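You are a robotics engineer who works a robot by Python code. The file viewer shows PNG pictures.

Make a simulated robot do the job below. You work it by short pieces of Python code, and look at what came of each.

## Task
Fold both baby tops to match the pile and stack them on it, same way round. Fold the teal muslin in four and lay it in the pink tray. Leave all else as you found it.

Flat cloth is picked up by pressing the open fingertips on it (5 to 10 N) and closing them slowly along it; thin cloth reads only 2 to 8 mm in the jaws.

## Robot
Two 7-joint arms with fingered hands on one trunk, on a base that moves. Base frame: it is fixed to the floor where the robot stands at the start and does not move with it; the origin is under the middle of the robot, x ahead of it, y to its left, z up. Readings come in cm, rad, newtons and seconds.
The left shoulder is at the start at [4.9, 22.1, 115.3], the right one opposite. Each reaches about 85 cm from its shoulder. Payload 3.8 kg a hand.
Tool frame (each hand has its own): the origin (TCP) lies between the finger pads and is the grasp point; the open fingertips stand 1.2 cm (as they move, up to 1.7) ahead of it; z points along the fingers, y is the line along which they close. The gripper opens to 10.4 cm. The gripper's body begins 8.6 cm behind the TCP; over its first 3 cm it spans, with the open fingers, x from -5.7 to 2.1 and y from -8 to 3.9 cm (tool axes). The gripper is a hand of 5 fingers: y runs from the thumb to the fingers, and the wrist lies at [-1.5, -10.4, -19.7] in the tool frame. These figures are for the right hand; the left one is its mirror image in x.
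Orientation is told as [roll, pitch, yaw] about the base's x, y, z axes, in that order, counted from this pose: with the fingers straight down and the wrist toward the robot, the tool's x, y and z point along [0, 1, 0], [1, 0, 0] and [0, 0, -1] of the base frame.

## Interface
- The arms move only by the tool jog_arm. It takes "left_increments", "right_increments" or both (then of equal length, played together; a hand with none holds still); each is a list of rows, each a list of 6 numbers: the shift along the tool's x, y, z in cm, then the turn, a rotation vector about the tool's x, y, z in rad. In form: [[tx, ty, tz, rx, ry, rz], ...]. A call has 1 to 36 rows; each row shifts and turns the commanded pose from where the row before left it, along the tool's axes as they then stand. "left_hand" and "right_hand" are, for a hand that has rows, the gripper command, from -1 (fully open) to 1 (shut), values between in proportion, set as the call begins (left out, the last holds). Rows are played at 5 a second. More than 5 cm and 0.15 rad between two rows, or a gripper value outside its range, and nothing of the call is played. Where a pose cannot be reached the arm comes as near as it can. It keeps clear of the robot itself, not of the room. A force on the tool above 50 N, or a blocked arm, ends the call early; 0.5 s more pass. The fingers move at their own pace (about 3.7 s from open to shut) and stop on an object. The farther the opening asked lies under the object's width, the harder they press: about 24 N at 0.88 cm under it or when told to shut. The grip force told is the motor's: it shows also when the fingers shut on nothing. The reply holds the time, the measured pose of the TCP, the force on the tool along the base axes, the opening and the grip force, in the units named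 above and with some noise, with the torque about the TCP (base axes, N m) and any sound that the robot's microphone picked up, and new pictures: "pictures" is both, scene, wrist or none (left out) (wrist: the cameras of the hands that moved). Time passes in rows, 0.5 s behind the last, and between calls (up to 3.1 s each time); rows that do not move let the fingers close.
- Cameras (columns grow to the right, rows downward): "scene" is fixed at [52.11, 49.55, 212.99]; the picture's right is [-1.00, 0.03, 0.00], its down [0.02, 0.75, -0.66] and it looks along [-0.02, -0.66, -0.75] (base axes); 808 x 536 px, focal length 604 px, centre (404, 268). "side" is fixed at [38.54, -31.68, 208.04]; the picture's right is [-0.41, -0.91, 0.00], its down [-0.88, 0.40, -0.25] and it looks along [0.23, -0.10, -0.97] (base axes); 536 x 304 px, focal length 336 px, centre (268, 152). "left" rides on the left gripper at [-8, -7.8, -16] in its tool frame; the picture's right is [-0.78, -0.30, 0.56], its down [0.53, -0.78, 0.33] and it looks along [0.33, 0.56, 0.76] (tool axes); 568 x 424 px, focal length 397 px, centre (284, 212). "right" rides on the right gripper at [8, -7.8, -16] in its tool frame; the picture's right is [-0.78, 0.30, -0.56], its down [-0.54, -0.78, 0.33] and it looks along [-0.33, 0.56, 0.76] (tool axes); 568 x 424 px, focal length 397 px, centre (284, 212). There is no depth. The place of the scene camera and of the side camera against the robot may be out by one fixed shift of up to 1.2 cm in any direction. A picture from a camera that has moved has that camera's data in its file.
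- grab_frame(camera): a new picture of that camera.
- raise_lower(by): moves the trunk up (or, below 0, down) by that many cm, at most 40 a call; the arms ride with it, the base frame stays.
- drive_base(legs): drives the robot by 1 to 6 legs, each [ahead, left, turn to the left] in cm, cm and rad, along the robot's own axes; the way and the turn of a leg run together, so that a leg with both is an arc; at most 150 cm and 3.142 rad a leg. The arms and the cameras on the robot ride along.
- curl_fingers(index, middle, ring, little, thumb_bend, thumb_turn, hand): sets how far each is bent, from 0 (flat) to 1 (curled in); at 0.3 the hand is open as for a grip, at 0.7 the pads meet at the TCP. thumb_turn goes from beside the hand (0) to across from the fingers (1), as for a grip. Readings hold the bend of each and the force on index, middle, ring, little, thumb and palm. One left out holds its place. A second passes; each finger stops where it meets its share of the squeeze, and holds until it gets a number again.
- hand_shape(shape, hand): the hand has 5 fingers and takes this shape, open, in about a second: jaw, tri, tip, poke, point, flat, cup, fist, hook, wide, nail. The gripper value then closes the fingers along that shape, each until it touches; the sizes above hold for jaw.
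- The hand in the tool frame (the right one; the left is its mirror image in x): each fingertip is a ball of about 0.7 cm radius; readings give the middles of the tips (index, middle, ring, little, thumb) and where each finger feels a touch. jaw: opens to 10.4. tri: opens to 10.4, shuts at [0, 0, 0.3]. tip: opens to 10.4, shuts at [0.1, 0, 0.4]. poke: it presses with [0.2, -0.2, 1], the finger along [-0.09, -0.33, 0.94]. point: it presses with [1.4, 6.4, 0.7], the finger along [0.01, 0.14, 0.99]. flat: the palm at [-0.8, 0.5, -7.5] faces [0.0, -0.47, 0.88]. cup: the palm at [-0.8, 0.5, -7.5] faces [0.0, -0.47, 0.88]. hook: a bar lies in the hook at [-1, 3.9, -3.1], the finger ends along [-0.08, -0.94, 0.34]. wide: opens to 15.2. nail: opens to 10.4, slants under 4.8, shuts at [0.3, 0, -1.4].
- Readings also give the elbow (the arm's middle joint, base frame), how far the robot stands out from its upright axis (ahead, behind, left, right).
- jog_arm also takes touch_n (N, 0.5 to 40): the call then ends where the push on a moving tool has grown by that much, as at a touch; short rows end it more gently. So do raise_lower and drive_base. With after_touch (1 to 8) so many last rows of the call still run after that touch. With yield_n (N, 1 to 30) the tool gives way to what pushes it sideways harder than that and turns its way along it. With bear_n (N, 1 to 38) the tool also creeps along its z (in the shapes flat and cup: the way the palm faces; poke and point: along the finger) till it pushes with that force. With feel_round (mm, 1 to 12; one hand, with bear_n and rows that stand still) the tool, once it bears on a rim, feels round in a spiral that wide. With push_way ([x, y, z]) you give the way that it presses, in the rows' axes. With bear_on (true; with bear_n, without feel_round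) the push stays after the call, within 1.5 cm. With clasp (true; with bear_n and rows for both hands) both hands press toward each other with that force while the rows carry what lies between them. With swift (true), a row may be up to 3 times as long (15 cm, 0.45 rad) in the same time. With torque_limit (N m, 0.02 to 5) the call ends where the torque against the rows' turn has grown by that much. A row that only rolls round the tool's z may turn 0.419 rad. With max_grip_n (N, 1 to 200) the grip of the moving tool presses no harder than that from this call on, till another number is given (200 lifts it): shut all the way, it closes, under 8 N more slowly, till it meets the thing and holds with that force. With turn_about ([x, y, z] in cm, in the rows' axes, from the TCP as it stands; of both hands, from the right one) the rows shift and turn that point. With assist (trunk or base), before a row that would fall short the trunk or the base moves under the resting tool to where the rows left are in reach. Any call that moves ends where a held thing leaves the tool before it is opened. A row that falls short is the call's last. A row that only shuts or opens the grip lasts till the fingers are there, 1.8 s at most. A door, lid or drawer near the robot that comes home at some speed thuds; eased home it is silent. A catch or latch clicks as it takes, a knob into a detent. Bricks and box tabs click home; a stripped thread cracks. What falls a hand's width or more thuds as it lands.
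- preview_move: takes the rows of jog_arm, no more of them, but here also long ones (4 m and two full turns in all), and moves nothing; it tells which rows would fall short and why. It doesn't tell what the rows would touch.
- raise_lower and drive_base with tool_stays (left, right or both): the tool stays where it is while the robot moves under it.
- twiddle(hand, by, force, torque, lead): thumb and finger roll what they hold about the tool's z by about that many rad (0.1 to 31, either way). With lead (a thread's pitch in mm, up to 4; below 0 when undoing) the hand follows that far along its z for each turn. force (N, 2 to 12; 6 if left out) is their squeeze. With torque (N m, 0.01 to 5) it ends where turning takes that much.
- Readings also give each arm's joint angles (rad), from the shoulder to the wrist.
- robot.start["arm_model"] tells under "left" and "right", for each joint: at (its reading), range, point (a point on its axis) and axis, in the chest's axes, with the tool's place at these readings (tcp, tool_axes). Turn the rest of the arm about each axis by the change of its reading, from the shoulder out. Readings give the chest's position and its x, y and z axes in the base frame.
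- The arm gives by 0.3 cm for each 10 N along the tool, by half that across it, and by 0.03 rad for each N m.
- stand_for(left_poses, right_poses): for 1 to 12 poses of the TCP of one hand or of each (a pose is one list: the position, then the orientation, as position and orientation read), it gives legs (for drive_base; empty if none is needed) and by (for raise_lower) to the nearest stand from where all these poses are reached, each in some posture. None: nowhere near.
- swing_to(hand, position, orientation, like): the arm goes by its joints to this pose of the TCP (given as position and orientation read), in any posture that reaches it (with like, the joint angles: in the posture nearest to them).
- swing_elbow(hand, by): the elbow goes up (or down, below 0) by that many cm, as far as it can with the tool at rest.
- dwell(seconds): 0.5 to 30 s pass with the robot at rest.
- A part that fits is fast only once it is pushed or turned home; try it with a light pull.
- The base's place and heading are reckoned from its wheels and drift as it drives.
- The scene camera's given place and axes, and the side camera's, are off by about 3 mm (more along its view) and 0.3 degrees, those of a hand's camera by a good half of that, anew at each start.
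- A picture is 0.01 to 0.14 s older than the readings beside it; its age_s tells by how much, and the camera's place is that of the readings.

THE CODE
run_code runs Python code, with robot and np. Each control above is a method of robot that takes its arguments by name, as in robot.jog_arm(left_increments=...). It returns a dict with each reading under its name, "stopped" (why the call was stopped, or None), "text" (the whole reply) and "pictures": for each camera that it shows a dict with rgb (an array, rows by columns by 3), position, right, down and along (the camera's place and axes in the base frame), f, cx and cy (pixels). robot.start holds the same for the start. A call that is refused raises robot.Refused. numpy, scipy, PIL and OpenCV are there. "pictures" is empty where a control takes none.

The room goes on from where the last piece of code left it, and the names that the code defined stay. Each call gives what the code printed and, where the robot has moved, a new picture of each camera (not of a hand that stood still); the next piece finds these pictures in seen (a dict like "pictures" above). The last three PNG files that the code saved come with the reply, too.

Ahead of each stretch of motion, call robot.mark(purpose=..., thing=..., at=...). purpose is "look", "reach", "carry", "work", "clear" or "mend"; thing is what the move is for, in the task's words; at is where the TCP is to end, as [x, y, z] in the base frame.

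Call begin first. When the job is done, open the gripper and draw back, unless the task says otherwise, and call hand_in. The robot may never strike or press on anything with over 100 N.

Request:
begin()

```text
The code runs in /workdir/runs/start0.
clock: 0.0
left_position: [43.17, -5.3, 136.31]
left_orientation: [0.002, 0.002, 0.004]
left_wrist_force: [0.0, 0.0, 0.0]
left_moment: [0.0, 0.0, 0.0]
left_grip_width: 10.38
left_grip_force: 0.1
left_shape: jaw
left_bend: [0.3, 0.3, 0.3, 0.3, 0.3, 0.97]
left_finger forces: [0.0, 0.0, 0.0, 0.0, 0.1, 0.2]
left_fingertips: [[-0.54, 5.78, 0.27], [1.13, 5.91, 0.37], [2.77, 6.0, 0.01], [4.33, 5.71, -1.87], [-0.04, -5.94, 0.19]]
left_joint angles: [2.667, 0.106, -1.552, 1.112, 1.831, -1.758, 1.035]
left_elbow: [21.59, 22.31, 139.3]
right_position: [34.91, -35.97, 140.85]
right_orientation: [0.005, -0.002, 0.002]
right_wrist_force: [0.0, 0.0, 0.0]
right_moment: [0.0, 0.0, 0.0]
right_grip_width: 10.38
right_grip_force: 0.0
right_shape: jaw
right_bend: [0.3, 0.3, 0.3, 0.3, 0.3, 0.97]
right_finger forces: [0.0, 0.0, 0.0, 0.0, 0.0, 0.0]
right_fingertips: [[0.56, 5.82, 0.29], [-1.1, 5.83, 0.45], [-2.8, 5.89, 0.04], [-4.31, 5.74, -1.94], [-0.05, -5.85, 0.26]]
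right_joint angles: [0.333, 2.295, 0.623, 1.375, -0.942, 1.726, -2.901]
right_elbow: [3.21, -42.79, 135.99]
trunk travel left (down, up): [-23.0, 22.6]
robot x, y, heading: [0.16, -0.06, 0.005]
stands out: [50.0, 32.0, 30.0, 50.0]
chest position: [0.94, 0.01, 115.78]
chest axes: [[0.9909, 0.0, -0.1349], [0.0, 1.0, 0.0001], [0.1349, -0.0001, 0.9909]]
at 0 s; pictures: scene, right, left, side
```

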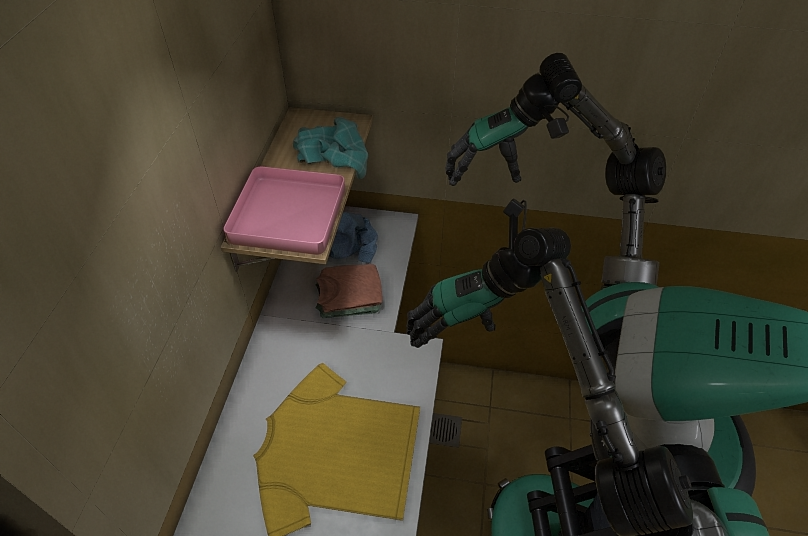

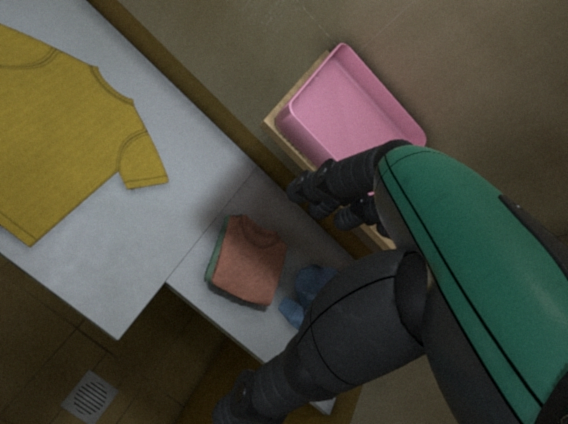

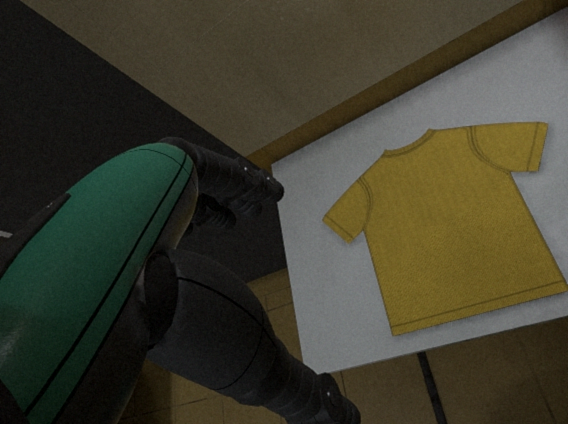

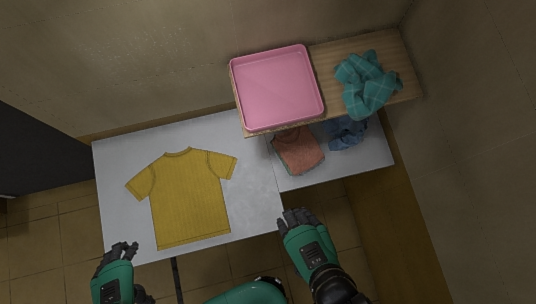

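```python
from PIL import Image
import os, json
print(os.getcwd())
S=robot.start
print(S.keys())
for k,v in S['pictures'].items():
    print(k,{kk:(vv if kk!='rgb' else vv.shape) for kk,vv in v.items()})
print(S['arm_model'])
def save(p,name,box=None,z=1,gain=1.0):
    im=Image.fromarray(np.clip(np.asarray(p['rgb']).astype(float)*gain,0,255).astype(np.uint8))
    if box: im=im.crop(box)
    im=im.resize((int(im.width*z),int(im.height*z)),Image.LANCZOS)
    im.save(name)
P0=S['pictures']
save(P0['scene'],'a.png',(200,90,460,350),4,1.5)
save(P0['side'],'b.png',(220,20,440,210),5,1.4)
save(P0['right'],'c.png',(160,170,380,360),5,1.6)
```

```text
/workdir/runs/start0
dict_keys(['stopped', 'text', 'clock', 'left_position', 'left_orientation', 'left_wrist_force', 'left_moment', 'left_grip_width', 'left_grip_force', 'left_shape', 'left_bend', 'left_finger forces', 'left_fingertips', 'left_joint angles', 'left_elbow', 'right_position', 'right_orientation', 'right_wrist_force', 'right_moment', 'right_grip_width', 'right_grip_force', 'right_shape', 'right_bend', 'right_finger forces', 'right_fingertips', 'right_joint angles', 'right_elbow', 'trunk travel left (down, up)', 'robot x, y, heading', 'stands out', 'chest position', 'chest axes', 'pictures', 'arm_model'])
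scene {'position': array([ 52.11,  49.55, 212.99]), 'right': array([-0.9995,  0.0305,  0.    ]), 'down': array([ 0.0229,  0.7496, -0.6615]), 'along': array([-0.0202, -0.6612, -0.7499]), 'f': 603.8, 'cx': 404.0, 'cy': 268.0, 'age_s': 0.128, 'rgb': (536, 808, 3)}
right {'position': array([ 27.09, -28.06, 156.83]), 'right': array([ 0.2975, -0.778 ,  0.5532]), 'down': array([-0.7746, -0.5355, -0.3365]), 'along': array([ 0.5581, -0.3285, -0.762 ]), 'f': 396.7, 'cx': 284.0, 'cy': 212.0, 'age_s': 0.025, 'rgb': (424, 568, 3)}
left {'position': array([ 35.51, -13.38, 152.32]), 'right': array([-0.2925, -0.776 , -0.5588]), 'down': array([-0.78  ,  0.5317, -0.33  ]), 'along': array([ 0.5532,  0.3394, -0.7608]), 'f': 396.7, 'cx': 284.0, 'cy': 212.0, 'age_s': 0.05, 'rgb': (424, 568, 3)}
side {'position': array([ 38.54, -31.68, 208.04]), 'right': array([-0.4149, -0.9099,  0.    ]), 'down': array([-0.8812,  0.4019, -0.2489]), 'along': array([ 0.2265, -0.1033, -0.9685]), 'f': 336.5, 'cx': 268.0, 'cy': 152.0, 'age_s': 0.078, 'rgb': (304, 536, 3)}
{'left': {'at': [2.66686, 0.10594, -1.55247, 1.11195, 1.83068, -1.75737, 1.03428], 'range': [[-1.15192, 2.96706], [-0.40143, 2.56563], [-2.56563, 2.56563], [0.03491, 2.51327], [-2.86234, 2.86234], [-2.00713, 2.00713], [-3.00197, 3.00197]], 'point': [[3.98, 15.22, 0.02], [3.98, 22.12, 0.02], [7.96, 23.05, 7.77], [17.34, 22.27, 26.15], [20.92, 14.99, 33.44], [26.05, -3.84, 44.23], [29.92, -3.82, 40.32]], 'axis': [[0.0, -1.0, 0.0001], [-0.8895, 0.0001, 0.457], [-0.4544, -0.1058, -0.8845], [0.8902, -0.0183, -0.4552], [-0.23, 0.8445, -0.4837], [-0.6089, -0.5126, -0.6055], [-0.7034, -0.0041, 0.7108]], 'slides': [False, False, False, False, False, False, False], 'tcp': [39.05, -5.26, 26.08], 'tool_axes': [[-0.0041, 1.0, 0.0018], [0.991, 0.0038, 0.134],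 [0.1339, 0.0023, -0.991]]}, 'right': {'at': [0.33249, 2.29546, 0.62308, 1.3748, -0.94161, 1.72596, -2.90074], 'range': [[-1.15192, 2.96706], [-0.40143, 2.56563], [-2.56563, 2.56563], [0.03491, 2.51327], [-2.86234, 2.86234], [-2.00713, 2.00713], [-3.00197, 3.00197]], 'point': [[3.98, -15.2, 0.03], [3.98, -22.1, 0.03], [2.08, -28.66, 5.52], [-0.5, -42.82, 20.33], [4.5, -42.76, 30.02], [17.23, -37.55, 47.58], [21.11, -37.52, 43.68]], 'axis': [[0.0, -1.0, 0.0001], [-0.9452, 0.0, -0.3266], [-0.2165, -0.7487, 0.6266], [-0.7502, 0.5383, 0.384], [0.5707, 0.2337, 0.7872], [-0.1714, 0.9714, -0.1642], [0.7053, 0.0046, -0.7089]], 'slides': [False, False, False, False, False, False, False], 'tcp': [30.27, -35.94, 29.47], 'tool_axes': [[-0.0024, 1.0, 0.0041], [0.9906, 0.0018, 0.1366], [0.1366, 0.0044, -0.9906]]}}
at 0 s; pictures: a.png, b.png, c.png
```

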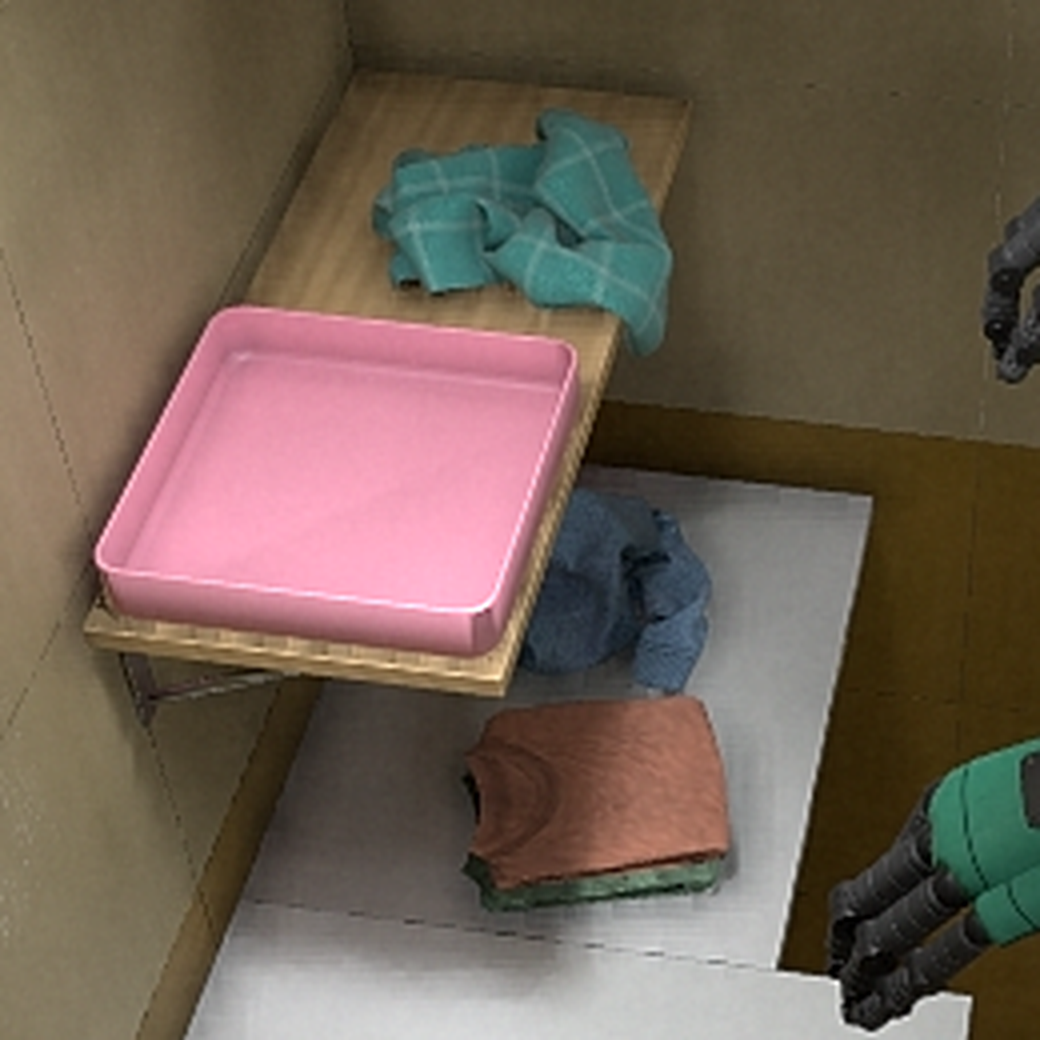

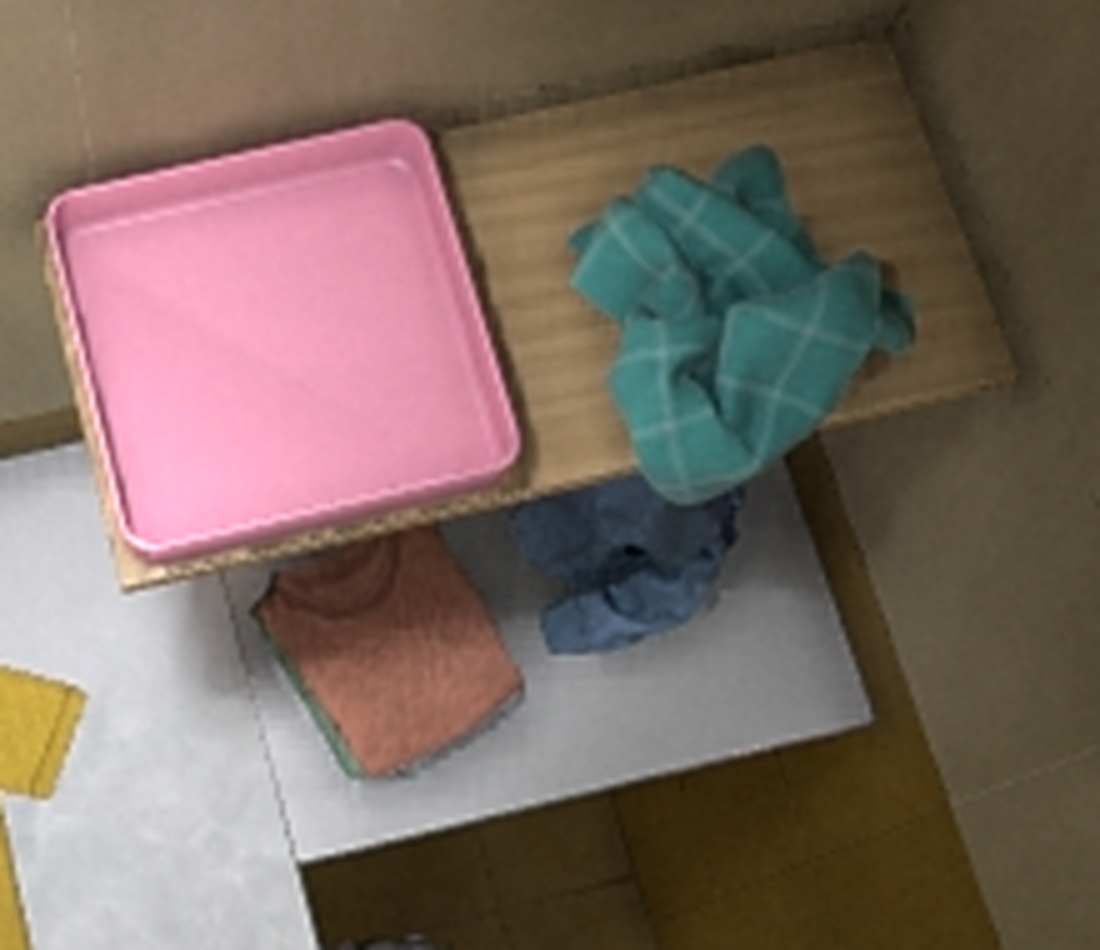

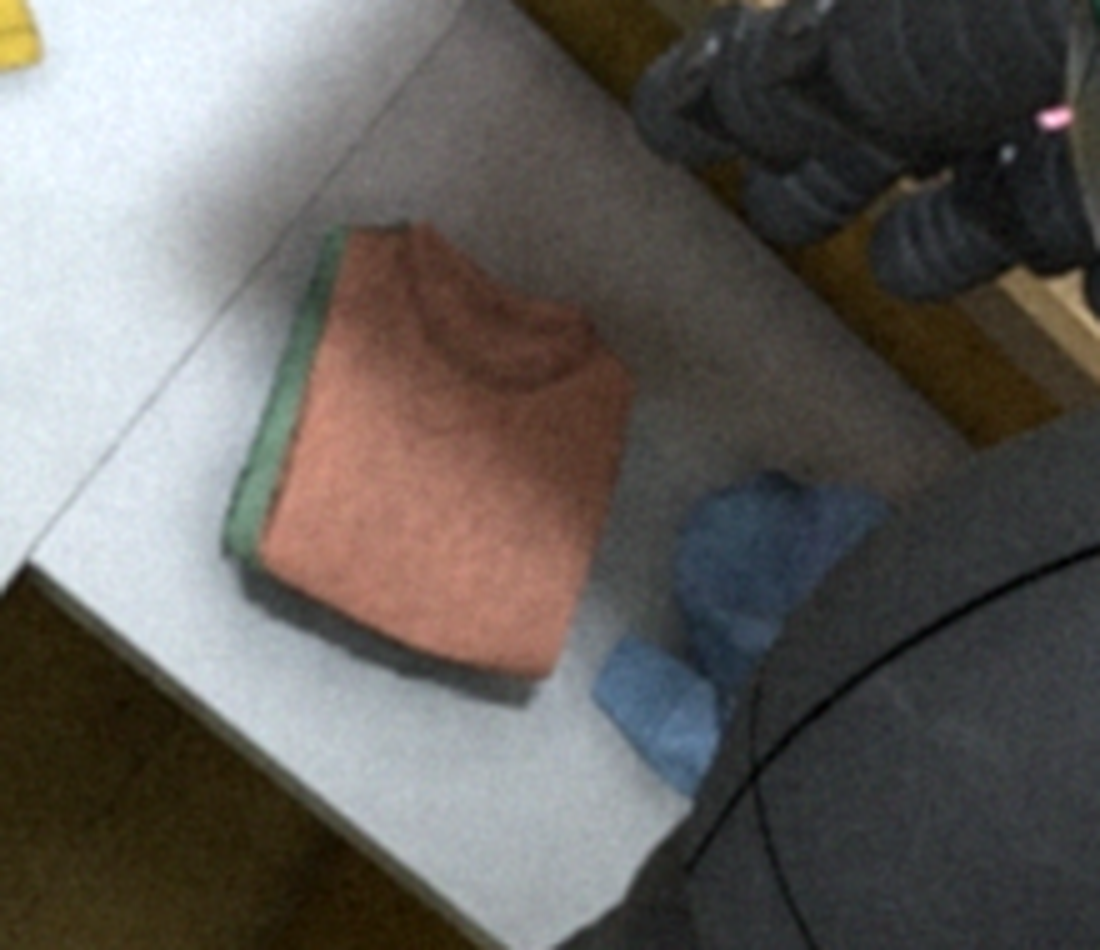

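```python
r=robot.grab_frame(camera='scene')
print(type(r), r.keys() if hasattr(r,'keys') else None)
print(r.get('text'))
```

```text
<class 'dict'> dict_keys(['stopped', 'text', 'taken', 'pictures'])
taken
at 0 s; pictures: none, as the robot has not moved
```

```python
def grab(cam,n=6):
    acc=None
    for i in range(n):
        p=robot.grab_frame(camera=cam)['pictures'][cam]
        a=np.asarray(p['rgb']).astype(float)
        acc=a if acc is None else acc+a
    q=dict(p); q['rgb']=acc/n
    return q
A={c:grab(c,8) for c in ['scene','side','left','right']}
save(A['scene'],'a.png',(160,300,460,536),4,1.4)
save(A['side'],'b.png',(80,100,300,280),5,1.4)
save(A['left'],'c.png',(260,60,568,390),3.5,1.8)
```

```text
at 0 s; pictures: a.png, b.png, c.png
```

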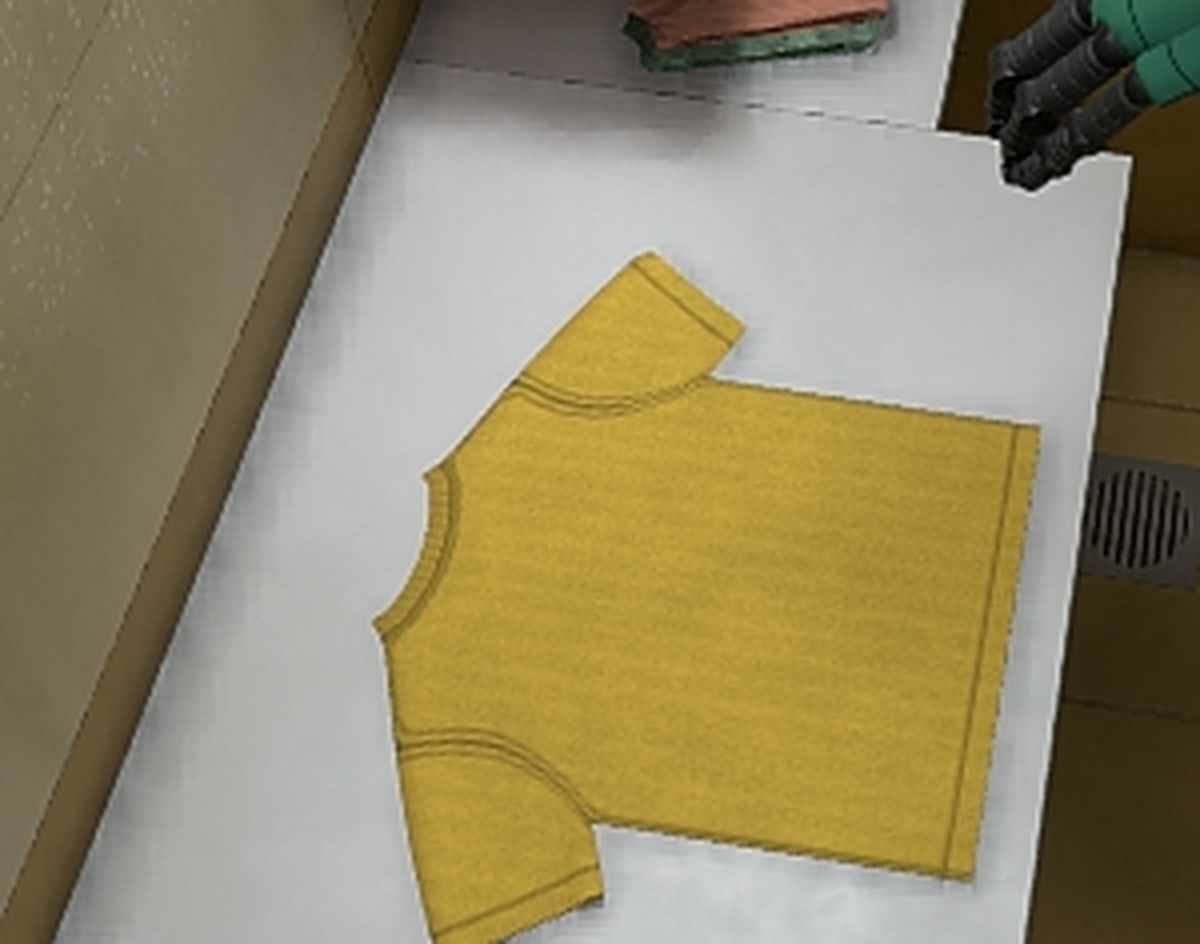

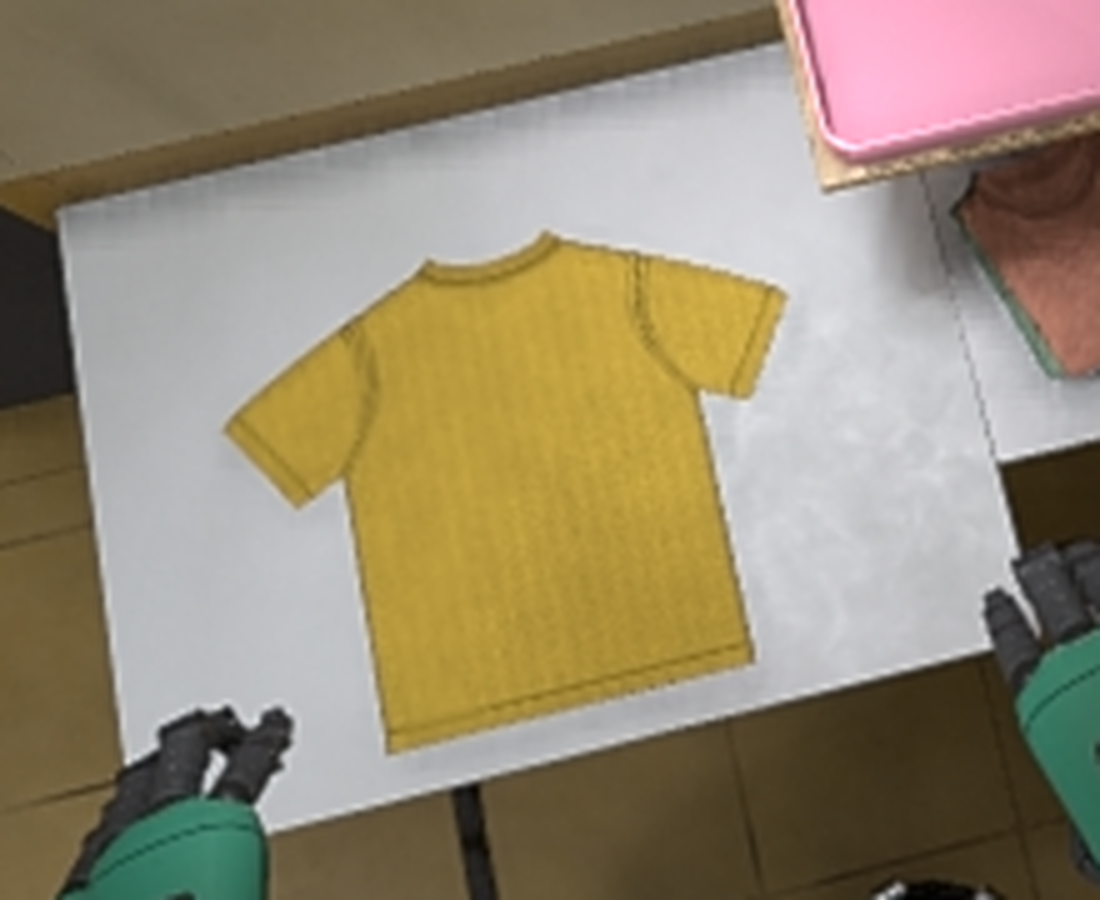

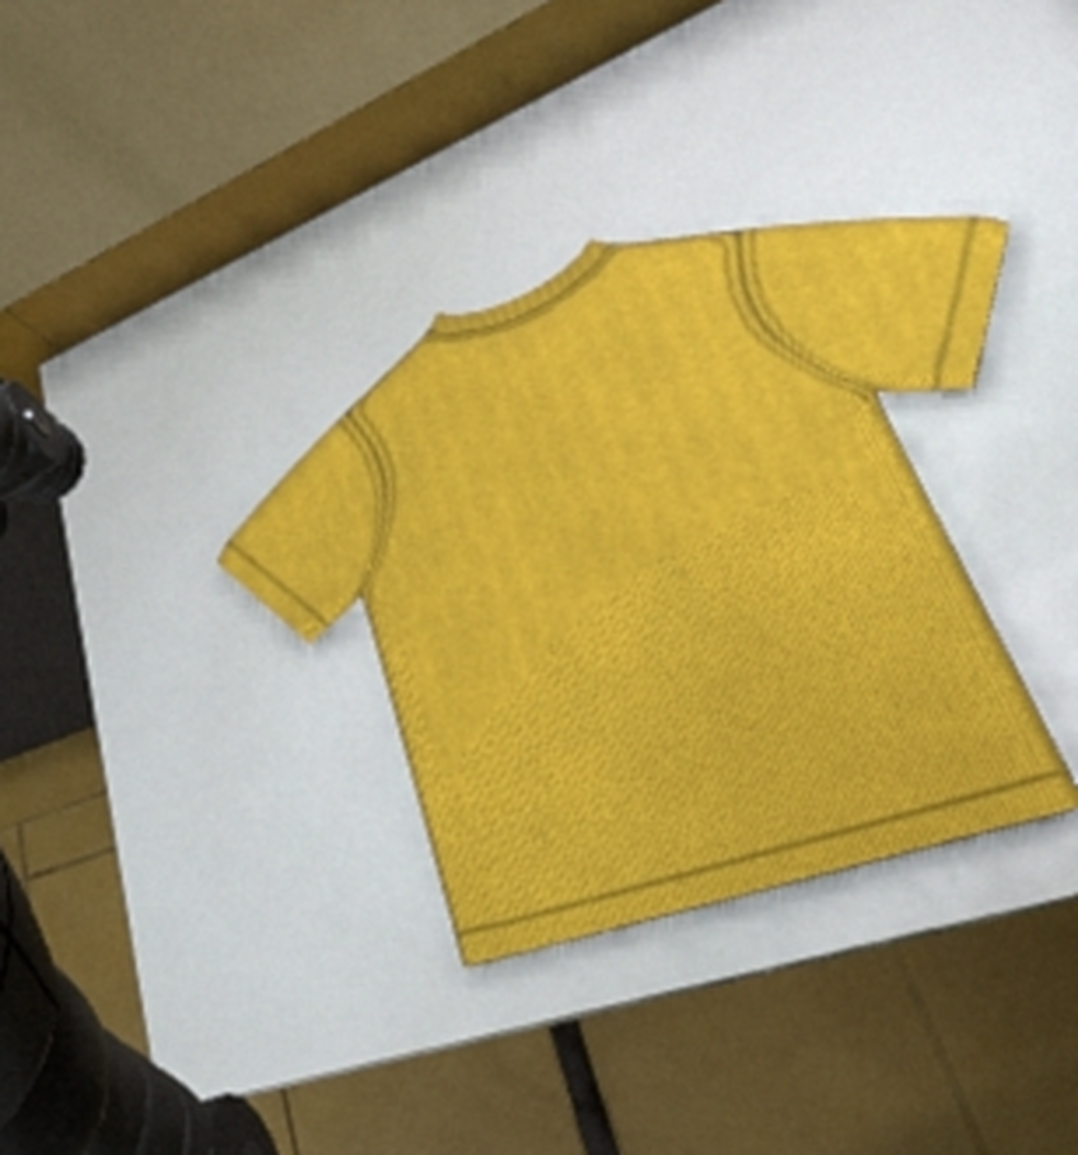

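```python
def ray(p,u,v):
    d=np.array(p['along'])+np.array(p['right'])*(u-p['cx'])/p['f']+np.array(p['down'])*(v-p['cy'])/p['f']
    return np.array(p['position'],float),d/np.linalg.norm(d)
def tri(obs):
    M=np.zeros((3,3));b=np.zeros(3)
    R=[ray(p,u,v) for p,u,v in obs]
    for o,d in R:
        Q=np.eye(3)-np.outer(d,d);M+=Q;b+=Q@o
    x=np.linalg.solve(M,b)
    return x.round(1),[round(float(np.linalg.norm((np.eye(3)-np.outer(d,d))@(x-o))),2) for o,d in R]
def onz(p,u,v,z):
    o,d=ray(p,u,v);return o+d*(z-o[2])/d[2]
def proj(p,X):
    d=np.array(X,float)-p['position'];w=d@p['along']
    return np.array([p['cx']+p['f']*(d@p['right'])/w,p['cy']+p['f']*(d@p['down'])/w])
sc=lambda u,v:(A['scene'],160+u/4,300+v/4)
sd=lambda u,v:(A['side'],80+u/5,100+v/5)
lf=lambda u,v:(A['left'],260+u/3.5,60+v/3.5)
pts={'neckR':[sc(425,474),sd(547,231),lf(592,240)],
'neckL':[sc(374,626),sd(428,260),lf(438,314)],
'slvR_top':[sc(650,251),sd(788,293),lf(1008,221)],
'slvR_bot':[sc(746,328),sd(748,398),lf(975,389)],
'pitR':[sc(711,376),sd(699,391),lf(877,392)],
'hemR':[sc(1040,427),sd(755,661)],
'hemL':[sc(972,881),sd(389,754),lf(465,966)],
'pitL':[sc(594,823),sd(344,479),lf(362,598)],
'slvL_bot':[sc(603,901),sd(301,509),lf(310,645)],
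'slvL_top':[sd(223,431),lf(218,562)],
'tabBL':[sd(57,211),lf(41,366)],
}
for k,o in pts.items(): print(k,*tri(o))
sc2=lambda u,v:(A['scene'],200+u/4,90+v/4)
sd2=lambda u,v:(A['side'],220+u/5,20+v/5)
rt2=lambda u,v:(A['right'],160+u/5,170+v/5)
pts2={'shelfFL':[sc2(503,682),sd2(124,590)],
'shelfFR':[sc2(692,100),sd2(1016,376)],
'shelfBR':[sc2(358,72),sd2(890,38)],
'sideFR':[sc2(872,497),sd2(872,720)],
'sideFL':[sc2(778,969),sd2(299,862),rt2(30,562)],
'pileFL':[sc2(729,850),sd2(366,775),rt2(263,560)],
'pileFR':[sc2(700,698),sd2(523,686),rt2(550,678)],
'pileBL':[sc2(497,888),sd2(259,612),rt2(350,230)],
'pileBR':[sc2(497,713),rt2(635,378)],
'pileNeckL':[sc2(470,850),sd2(276,572),rt2(415,222)],
'pileNeckR':[sc2(468,755),rt2(590,315)],
'trayFL':[sc2(487,610),sd2(140,553)],
'trayFR':[sc2(574,347),sd2(516,460)],
'trayBR':[sc2(225,310),sd2(418,124)],
'trayBL':[sc2(99,563),sd2(52,200)],
}
for k,o in pts2.items(): print(k,*tri(o))
```

```text
neckR [ 82.2 -18.2  83.9] [0.18, 0.34, 0.49]
neckL [83.9 -9.1 83.7] [0.13, 0.32, 0.39]
slvR_top [ 70.  -33.1  83.8] [0.22, 0.31, 0.51]
slvR_bot [ 63.8 -27.3  84. ] [0.23, 0.23, 0.45]
pitR [ 65.8 -24.1  84.1] [0.14, 0.29, 0.42]
hemR [ 46.1 -20.5  83.6] [0.05, 0.05]
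hemL [50.9  5.9 84.1] [0.08, 0.33, 0.36]
pitL [70.7  2.3 84. ] [0.16, 0.36, 0.41]
slvL_bot [70.   6.1 83.6] [0.12, 0.47, 0.5]
slvL_top [77.7  9.3 83.9] [0.3, 0.3]
tabBL [99.3 15.5 83.7] [0.3, 0.3]
shelfFL [ 66.1 -37.1 117.7] [0.03, 0.03]
shelfFR [ 56.3 -88.7 118.6] [0.04, 0.04]
shelfBR [ 79.1 -94.  117.7] [0.11, 0.11]
sideFR [ 43.6 -86.5  83.7] [0.04, 0.04]
sideFL [ 51.8 -42.5  83.3] [0.03, 0.08, 0.09]
pileFL [ 54.9 -49.4  87.2] [0.11, 0.17, 0.09]
pileFR [ 56.6 -62.7  87.3] [0.23, 0.24, 0.12]
pileBL [ 70.  -47.4  86.1] [0.16, 0.18, 0.18]
pileBR [ 70.8 -61.6  87.5] [0.07, 0.07]
pileNeckL [ 71.9 -49.8  86.9] [0.26, 0.13, 0.39]
pileNeckR [ 72.8 -58.8  86.5] [0.05, 0.05]
trayFL [ 66.5 -38.5 121.7] [0.14, 0.14]
trayFR [ 62.7 -59.2 122. ] [0.08, 0.08]
trayBR [ 83.5 -63.4 121.8] [0.04, 0.04]
trayBL [ 87.4 -42.3 122.2] [0.09, 0.09]
at 0 s; pictures: none, as the robot has not moved
```

```python
import cv2
from PIL import ImageDraw
TH=np.radians(-10.4)
U=np.array([np.cos(TH),np.sin(TH),0]);V=np.array([-np.sin(TH),np.cos(TH),0]);Z=np.array([0,0,1.])
def W(u,v,z): return u*U+v*V+z*Z
def T(X): X=np.array(X,float); return np.array([X@U,X@V,X[2]])
def ortho(p,z,ur,vr,s=12,gain=1.4,grid=5,name=None,marks=()):
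    # picture: up = +u, left = +v
    us=ur[1]-(np.arange(int((ur[1]-ur[0])*s))+.5)/s; vs=vr[1]-(np.arange(int((vr[1]-vr[0])*s))+.5)/s
    VV,UU=np.meshgrid(vs,us)
    X=UU[...,None]*U+VV[...,None]*V+z*Z-np.array(p['position'])
    w=X@p['along']
    mx=p['cx']+p['f']*(X@p['right'])/w-.5; my=p['cy']+p['f']*(X@p['down'])/w-.5
    mx[w<=0]=-10
    img=cv2.remap(np.asarray(p['rgb']).astype(np.float32),mx.astype(np.float32),my.astype(np.float32),cv2.INTER_CUBIC)
    im=Image.fromarray(np.clip(img*gain,0,255).astype(np.uint8))
    if grid:
        d=ImageDraw.Draw(im,'RGBA')
        for u in range(int(np.ceil(ur[0]/grid))*grid,int(ur[1])+1,grid):
            y=(ur[1]-u)*s; d.line([(0,y),(im.width,y)],fill=(255,0,0,60)); d.text((2,y-11),str(u),fill=(255,60,60,255))
        for v in range(int(np.ceil(vr[0]/grid))*grid,int(vr[1])+1,grid):
            x=(vr[1]-v)*s; d.line([(x,0),(x,im.height)],fill=(255,0,0,60)); d.text((x+2,2),str(v),fill=(255,60,60,255))
        for m in marks:
            x=(vr[1]-m[1])*s;y=(ur[1]-m[0])*s; d.ellipse([x-3,y-3,x+3,y+3],outline=(0,0,255,255))
    if name: im.save(name)
    return im
for k,o in {**pts,**pts2}.items(): print(k,T(tri(o)[0]).round(1))
ortho(A['side'],83.6,(35,105),(-85,45),9,name='a.png')
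ortho(A['scene'],83.6,(35,105),(-85,45),9,name='b.png')
ortho(A['right'],86.8,(55,90),(-60,-25),28,1.8,name='c.png')
```

```text
neckR [84.1 -3.1 83.9]
neckL [84.2  6.2 83.7]
slvR_top [ 74.8 -19.9  83.8]
slvR_bot [ 67.7 -15.3  84. ]
pitR [ 69.1 -11.8  84.1]
hemR [ 49.  -11.8  83.6]
hemL [49.  15.  84.1]
pitL [69.1 15.  84. ]
slvL_bot [67.7 18.6 83.6]
slvL_top [74.7 23.2 83.9]
tabBL [94.9 33.2 83.7]
shelfFL [ 71.7 -24.6 117.7]
shelfFR [ 71.4 -77.1 118.6]
shelfBR [ 94.8 -78.2 117.7]
sideFR [ 58.5 -77.2  83.7]
sideFL [ 58.6 -32.5  83.3]
pileFL [ 62.9 -38.7  87.2]
pileFR [ 67.  -51.5  87.3]
pileBL [ 77.4 -34.   86.1]
pileBR [ 80.8 -47.8  87.5]
pileNeckL [ 79.7 -36.   86.9]
pileNeckR [ 82.2 -44.7  86.5]
trayFL [ 72.4 -25.9 121.7]
trayFR [ 72.4 -46.9 122. ]
trayBR [ 93.6 -47.3 121.8]
trayBL [ 93.6 -25.8 122.2]
at 0 s; pictures: a.png, b.png, c.png
```

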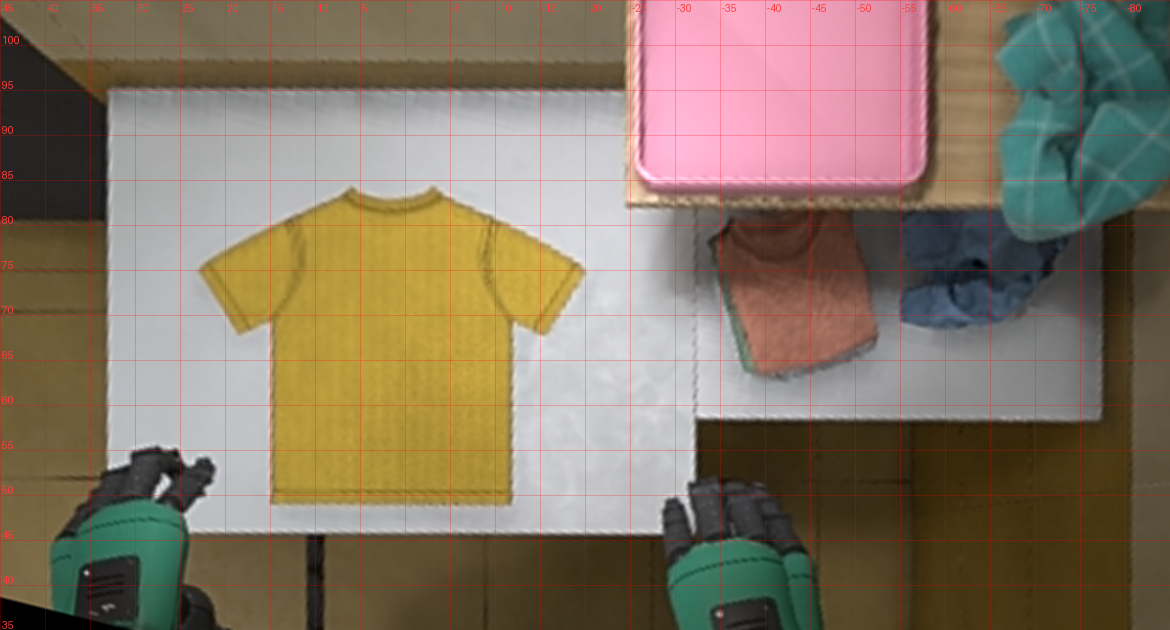

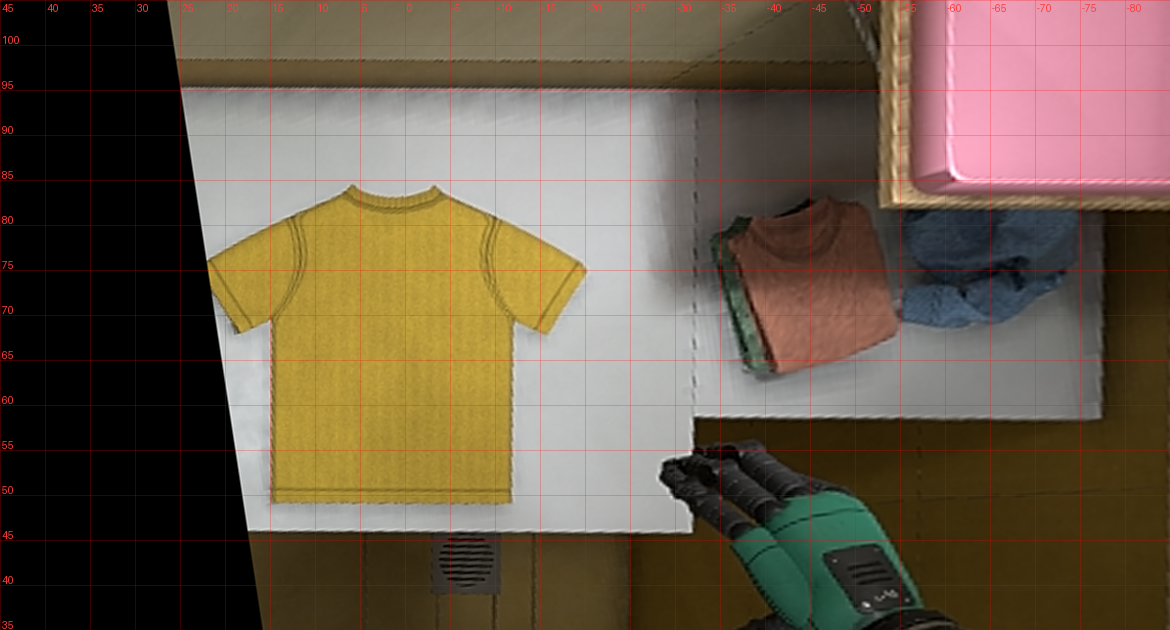

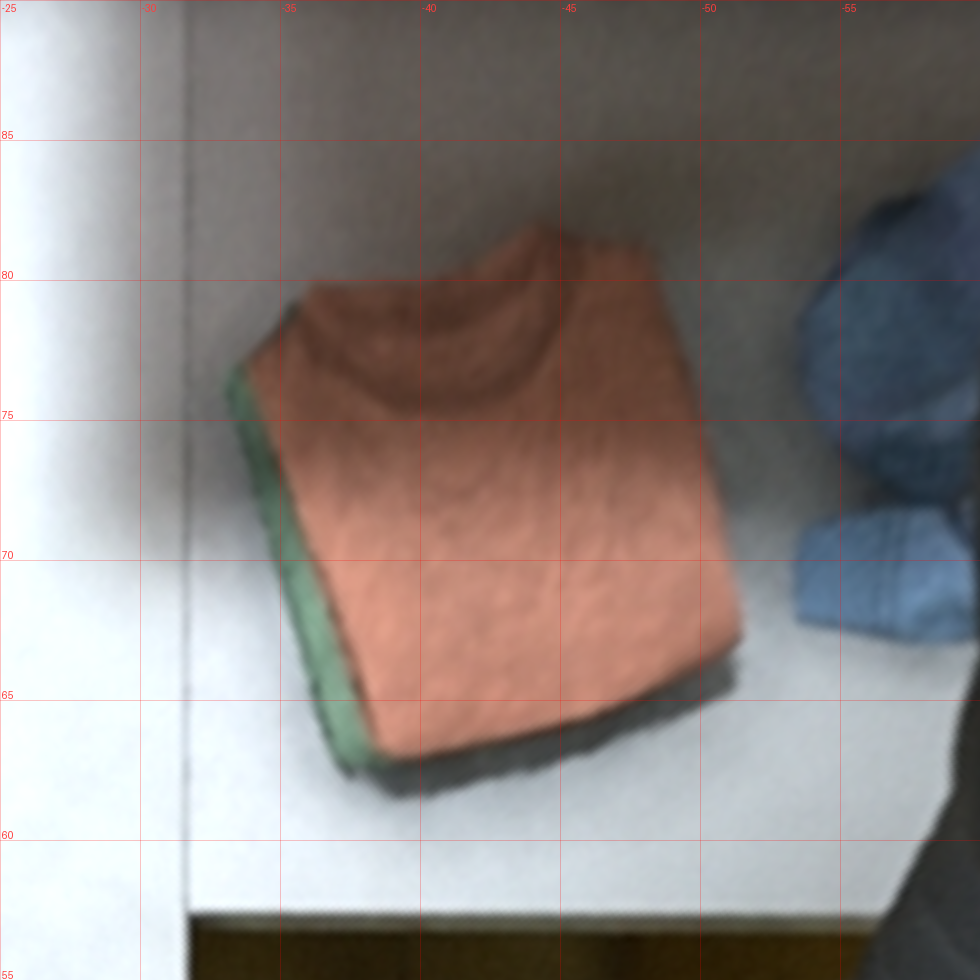

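```python
save(A['scene'],'a.png',(380,240,808,536),2.6,2.2)
save(A['side'],'b.png',None,2.4,2.0)
save(A['right'],'c.png',(190,200,310,320),9,1.9)
for z in (0,15,30): print(z,T(onz(A['scene'],490,520,z)).round(1),T(onz(A['side'],268,276,z)).round(1))
for z in (40,60,80): print(z,T(onz(A['scene'],547,455,z)).round(1))
for z in (0,40,80): print('bar',z,T(onz(A['side'],173,258,z)).round(1),T(onz(A['side'],179,303,z)).round(1),T(onz(A['left'],422,353,z)).round(1),T(onz(A['left'],440,423,z)).round(1))
```

```text
0 [ 24.  -17.8   0. ] [ 23.1 -19.    0. ]
15 [ 25.3 -12.5  15. ] [ 24.6 -19.4  15. ]
30 [26.5 -7.1 30. ] [ 26.  -19.8  30. ]
40 [ 11.6 -25.2  40. ]
60 [ 15.1 -15.6  60. ]
80 [18.7 -5.9 80. ]
bar 0 [46.5 32.9  0. ] [21.4 33.9  0. ] [55.1 33.8  0. ] [32.8 34.9  0. ]
bar 40 [45.9 21.9 40. ] [25.6 22.7 40. ] [50.4 23.2 40. ] [34. 24. 40.]
bar 80 [45.4 11.  80. ] [29.9 11.6 80. ] [45.8 12.5 80. ] [35.2 13.  80. ]
at 0 s; pictures: a.png, b.png, c.png
```

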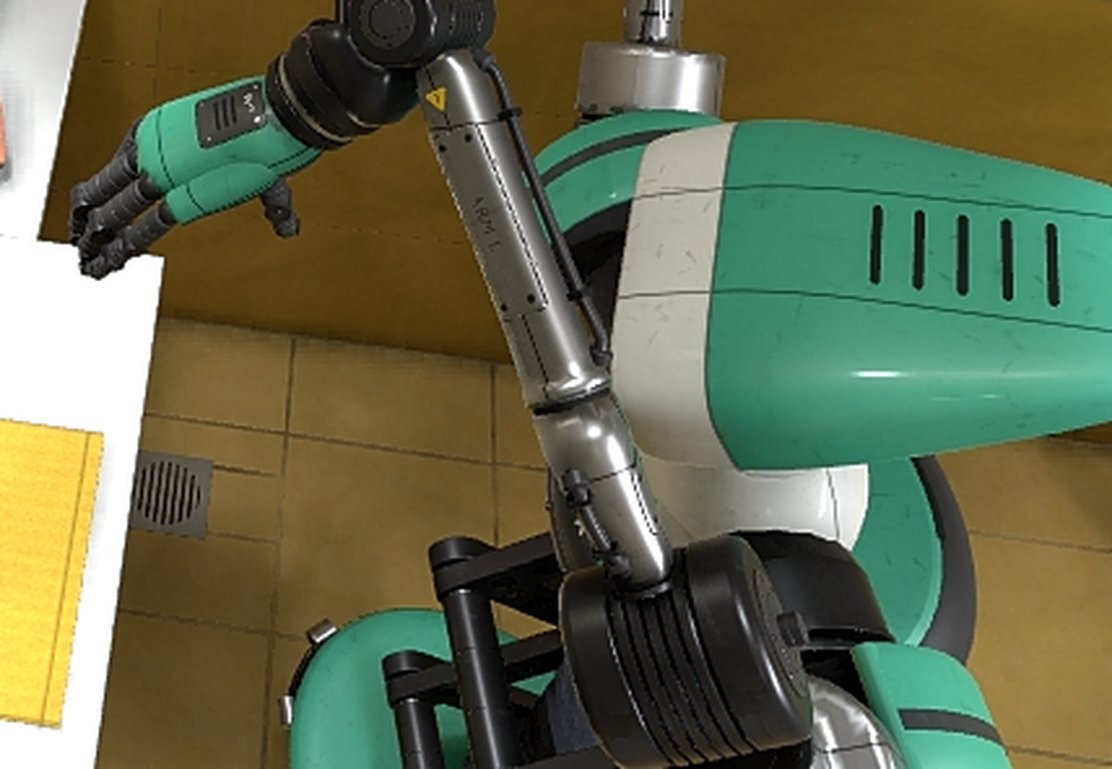

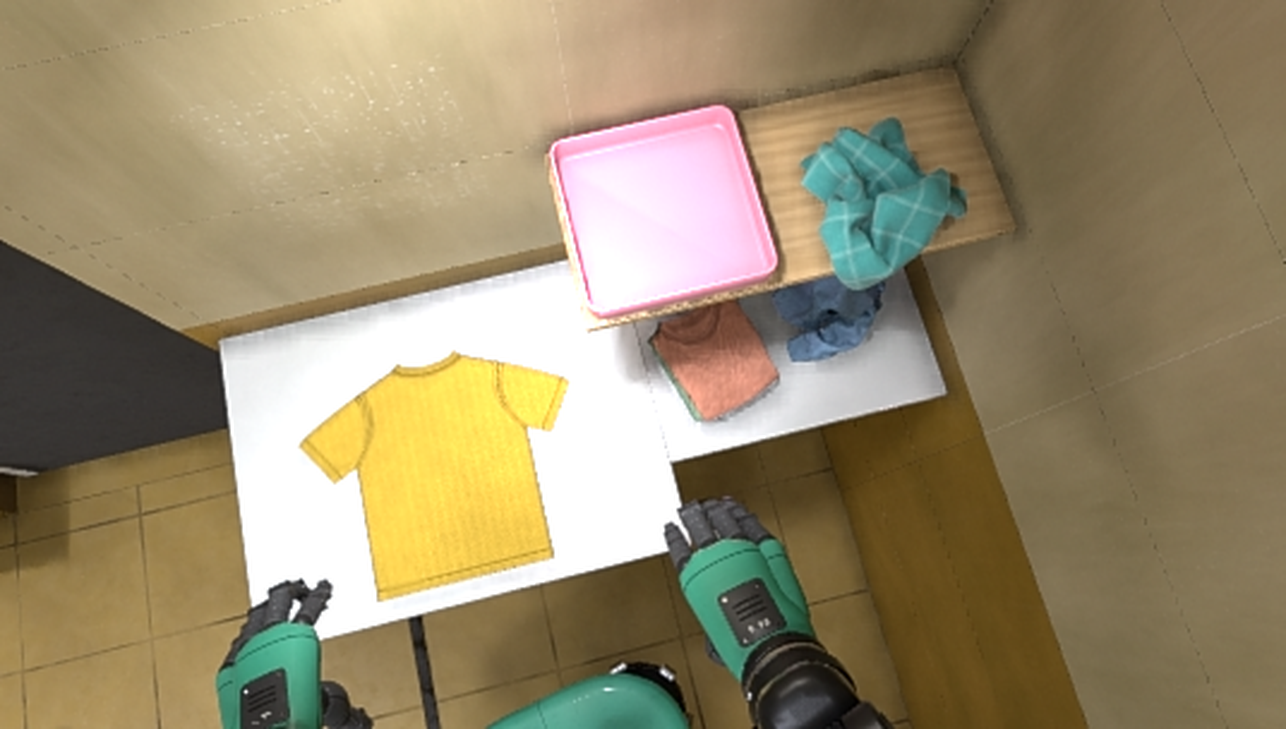

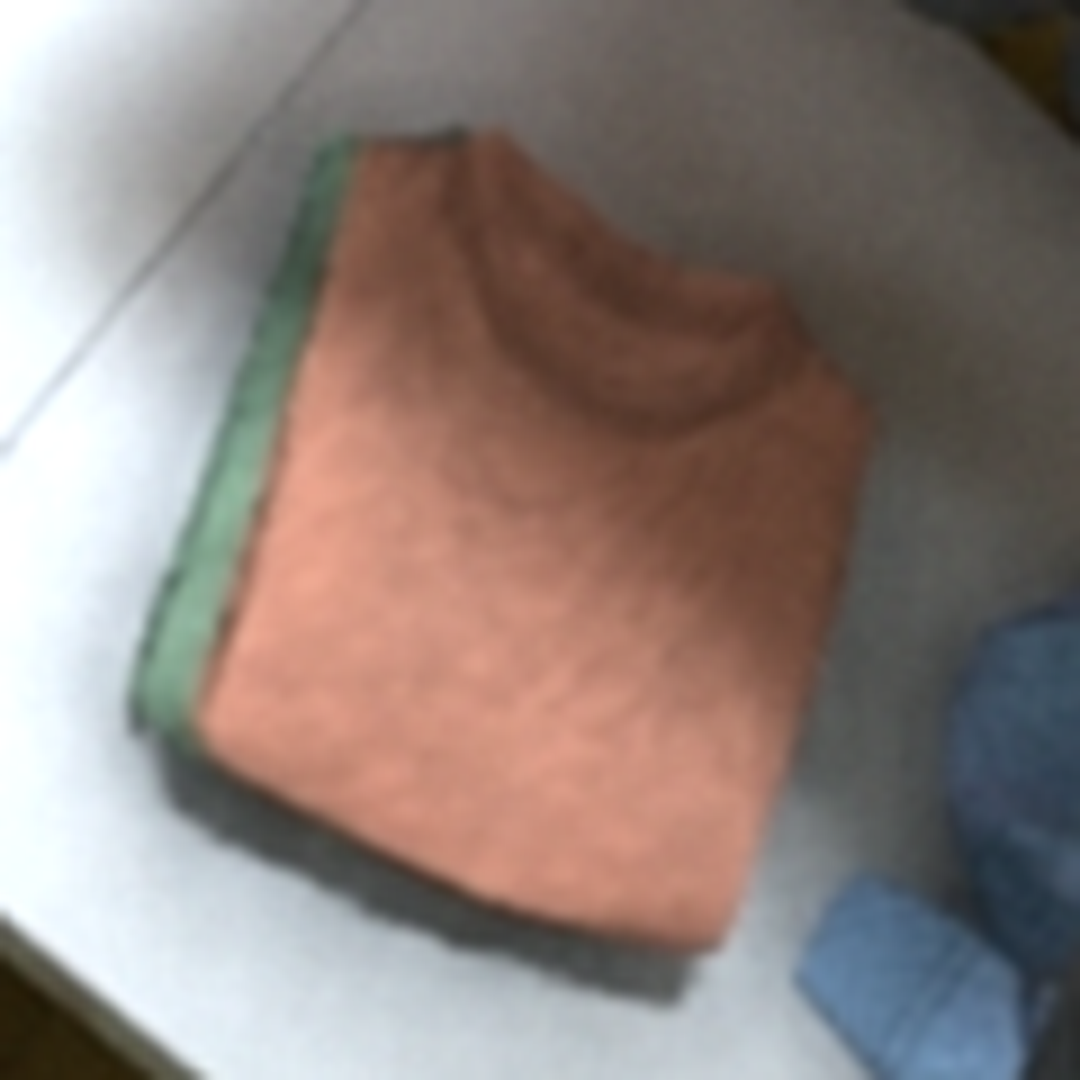

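```python
from scipy.spatial.transform import Rotation as Rot, Slerp
from scipy.optimize import least_squares
R0=np.array([[0,1,0],[1,0,0],[0,0,-1.]]).T
def ori2R(o): return Rot.from_euler('xyz',o).as_matrix()@R0
def R2ori(R): return Rot.from_matrix(R@R0.T).as_euler('xyz')
def Rz(a): return Rot.from_rotvec([0,0,a]).as_matrix()
def RT(yaw=0,pitch=0,lean=None):
    """tool rotation: yaw (deg) against the table's u; pitch (deg) >0 tips the fingers forward (toward tool +y);
    lean=(du,dv) deg tips the fingers toward that table direction"""
    R=Rz(TH+np.radians(yaw))@R0@Rot.from_rotvec([-np.radians(pitch),0,0]).as_matrix()
    if lean is not None:
        d=lean[0]*U+lean[1]*V
        R=Rot.from_rotvec(np.radians(np.cross(-Z,d))).as_matrix()@R
    return R
print(RT(0,30)[:,2],RT(0,0,(0,30))[:,2])
AM=S['arm_model']
def fk(h,q,chest):
    m=AM[h];Rr=np.eye(3);t=np.zeros(3);P=[]
    for i in range(7):
        p=np.array(m['point'][i]);a=np.array(m['axis'][i]);a=a/np.linalg.norm(a)
        P.append(Rr@p+t)
        Ri=Rot.from_rotvec(a*(q[i]-m['at'][i])).as_matrix()
        t=Rr@(p-Ri@p)+t;Rr=Rr@Ri
    cp,cR=chest
    return cR@(Rr@np.array(m['tcp'])+t)+cp, cR@Rr@np.array(m['tool_axes']).T, [cR@x+cp for x in P]
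def chest_of(r): return np.array(r['chest position']),np.array(r['chest axes']).T
last=S
print(fk('left',S['left_joint angles'],chest_of(S))[:2])
def ik(h,p,R,chest,q0,wq=0.02):
    rg=np.array(AM[h]['range']);q0=np.clip(q0,rg[:,0]+.02,rg[:,1]-.02)
    def f(q):
        a,b,_=fk(h,q,chest)
        return np.r_[(a-p),20*Rot.from_matrix(b@R.T).as_rotvec(),wq*(q-q0)]
    s=least_squares(f,q0,bounds=(rg[:,0]+.01,rg[:,1]-.01))
    return s.x,np.linalg.norm(s.fun[:6])
def chest_at(u,v,yaw=0,dz=0):
    cp,cR=chest_of(S);R=Rz(TH+np.radians(yaw))
    return W(u,v,dz)+R@cp,R@cR
def pose6(p,R): return list(map(float,np.r_[p,R2ori(R)]))
L=[pose6(W(73,20,84.5),RT(-80)),pose6(W(73,-3,85),RT(-80,-30)),pose6(W(51,-11,84.5),RT(-80)),pose6(W(83,7,84.5),RT(-20))]
Rr=[pose6(W(73,-17,84.5),RT(80)),pose6(W(73,6,85),RT(80,-30)),pose6(W(51,14,84.5),RT(80)),pose6(W(83,-4,84.5),RT(20))]
print(robot.stand_for(left_poses=L,right_poses=Rr))
```

```text
[ 0.49178574 -0.09025957 -0.8660254 ] [ 0.09025957  0.49178574 -0.8660254 ]
(array([ 43.12792814,  -5.25372045, 136.36310355]), array([[-0.00419987,  1.00005654, -0.00140472],
       [ 0.99999913,  0.00416708,  0.00202805],
       [ 0.00206771, -0.00130589, -1.00004512]]))
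{'stopped': None, 'text': 'legs: [[30.0, -7.5, 0.0]]\nby: 0.0', 'legs': [[30.0, -7.5, 0.0]], 'by': 0.0, 'pictures': {}}
at 0 s; pictures: scene, side
```

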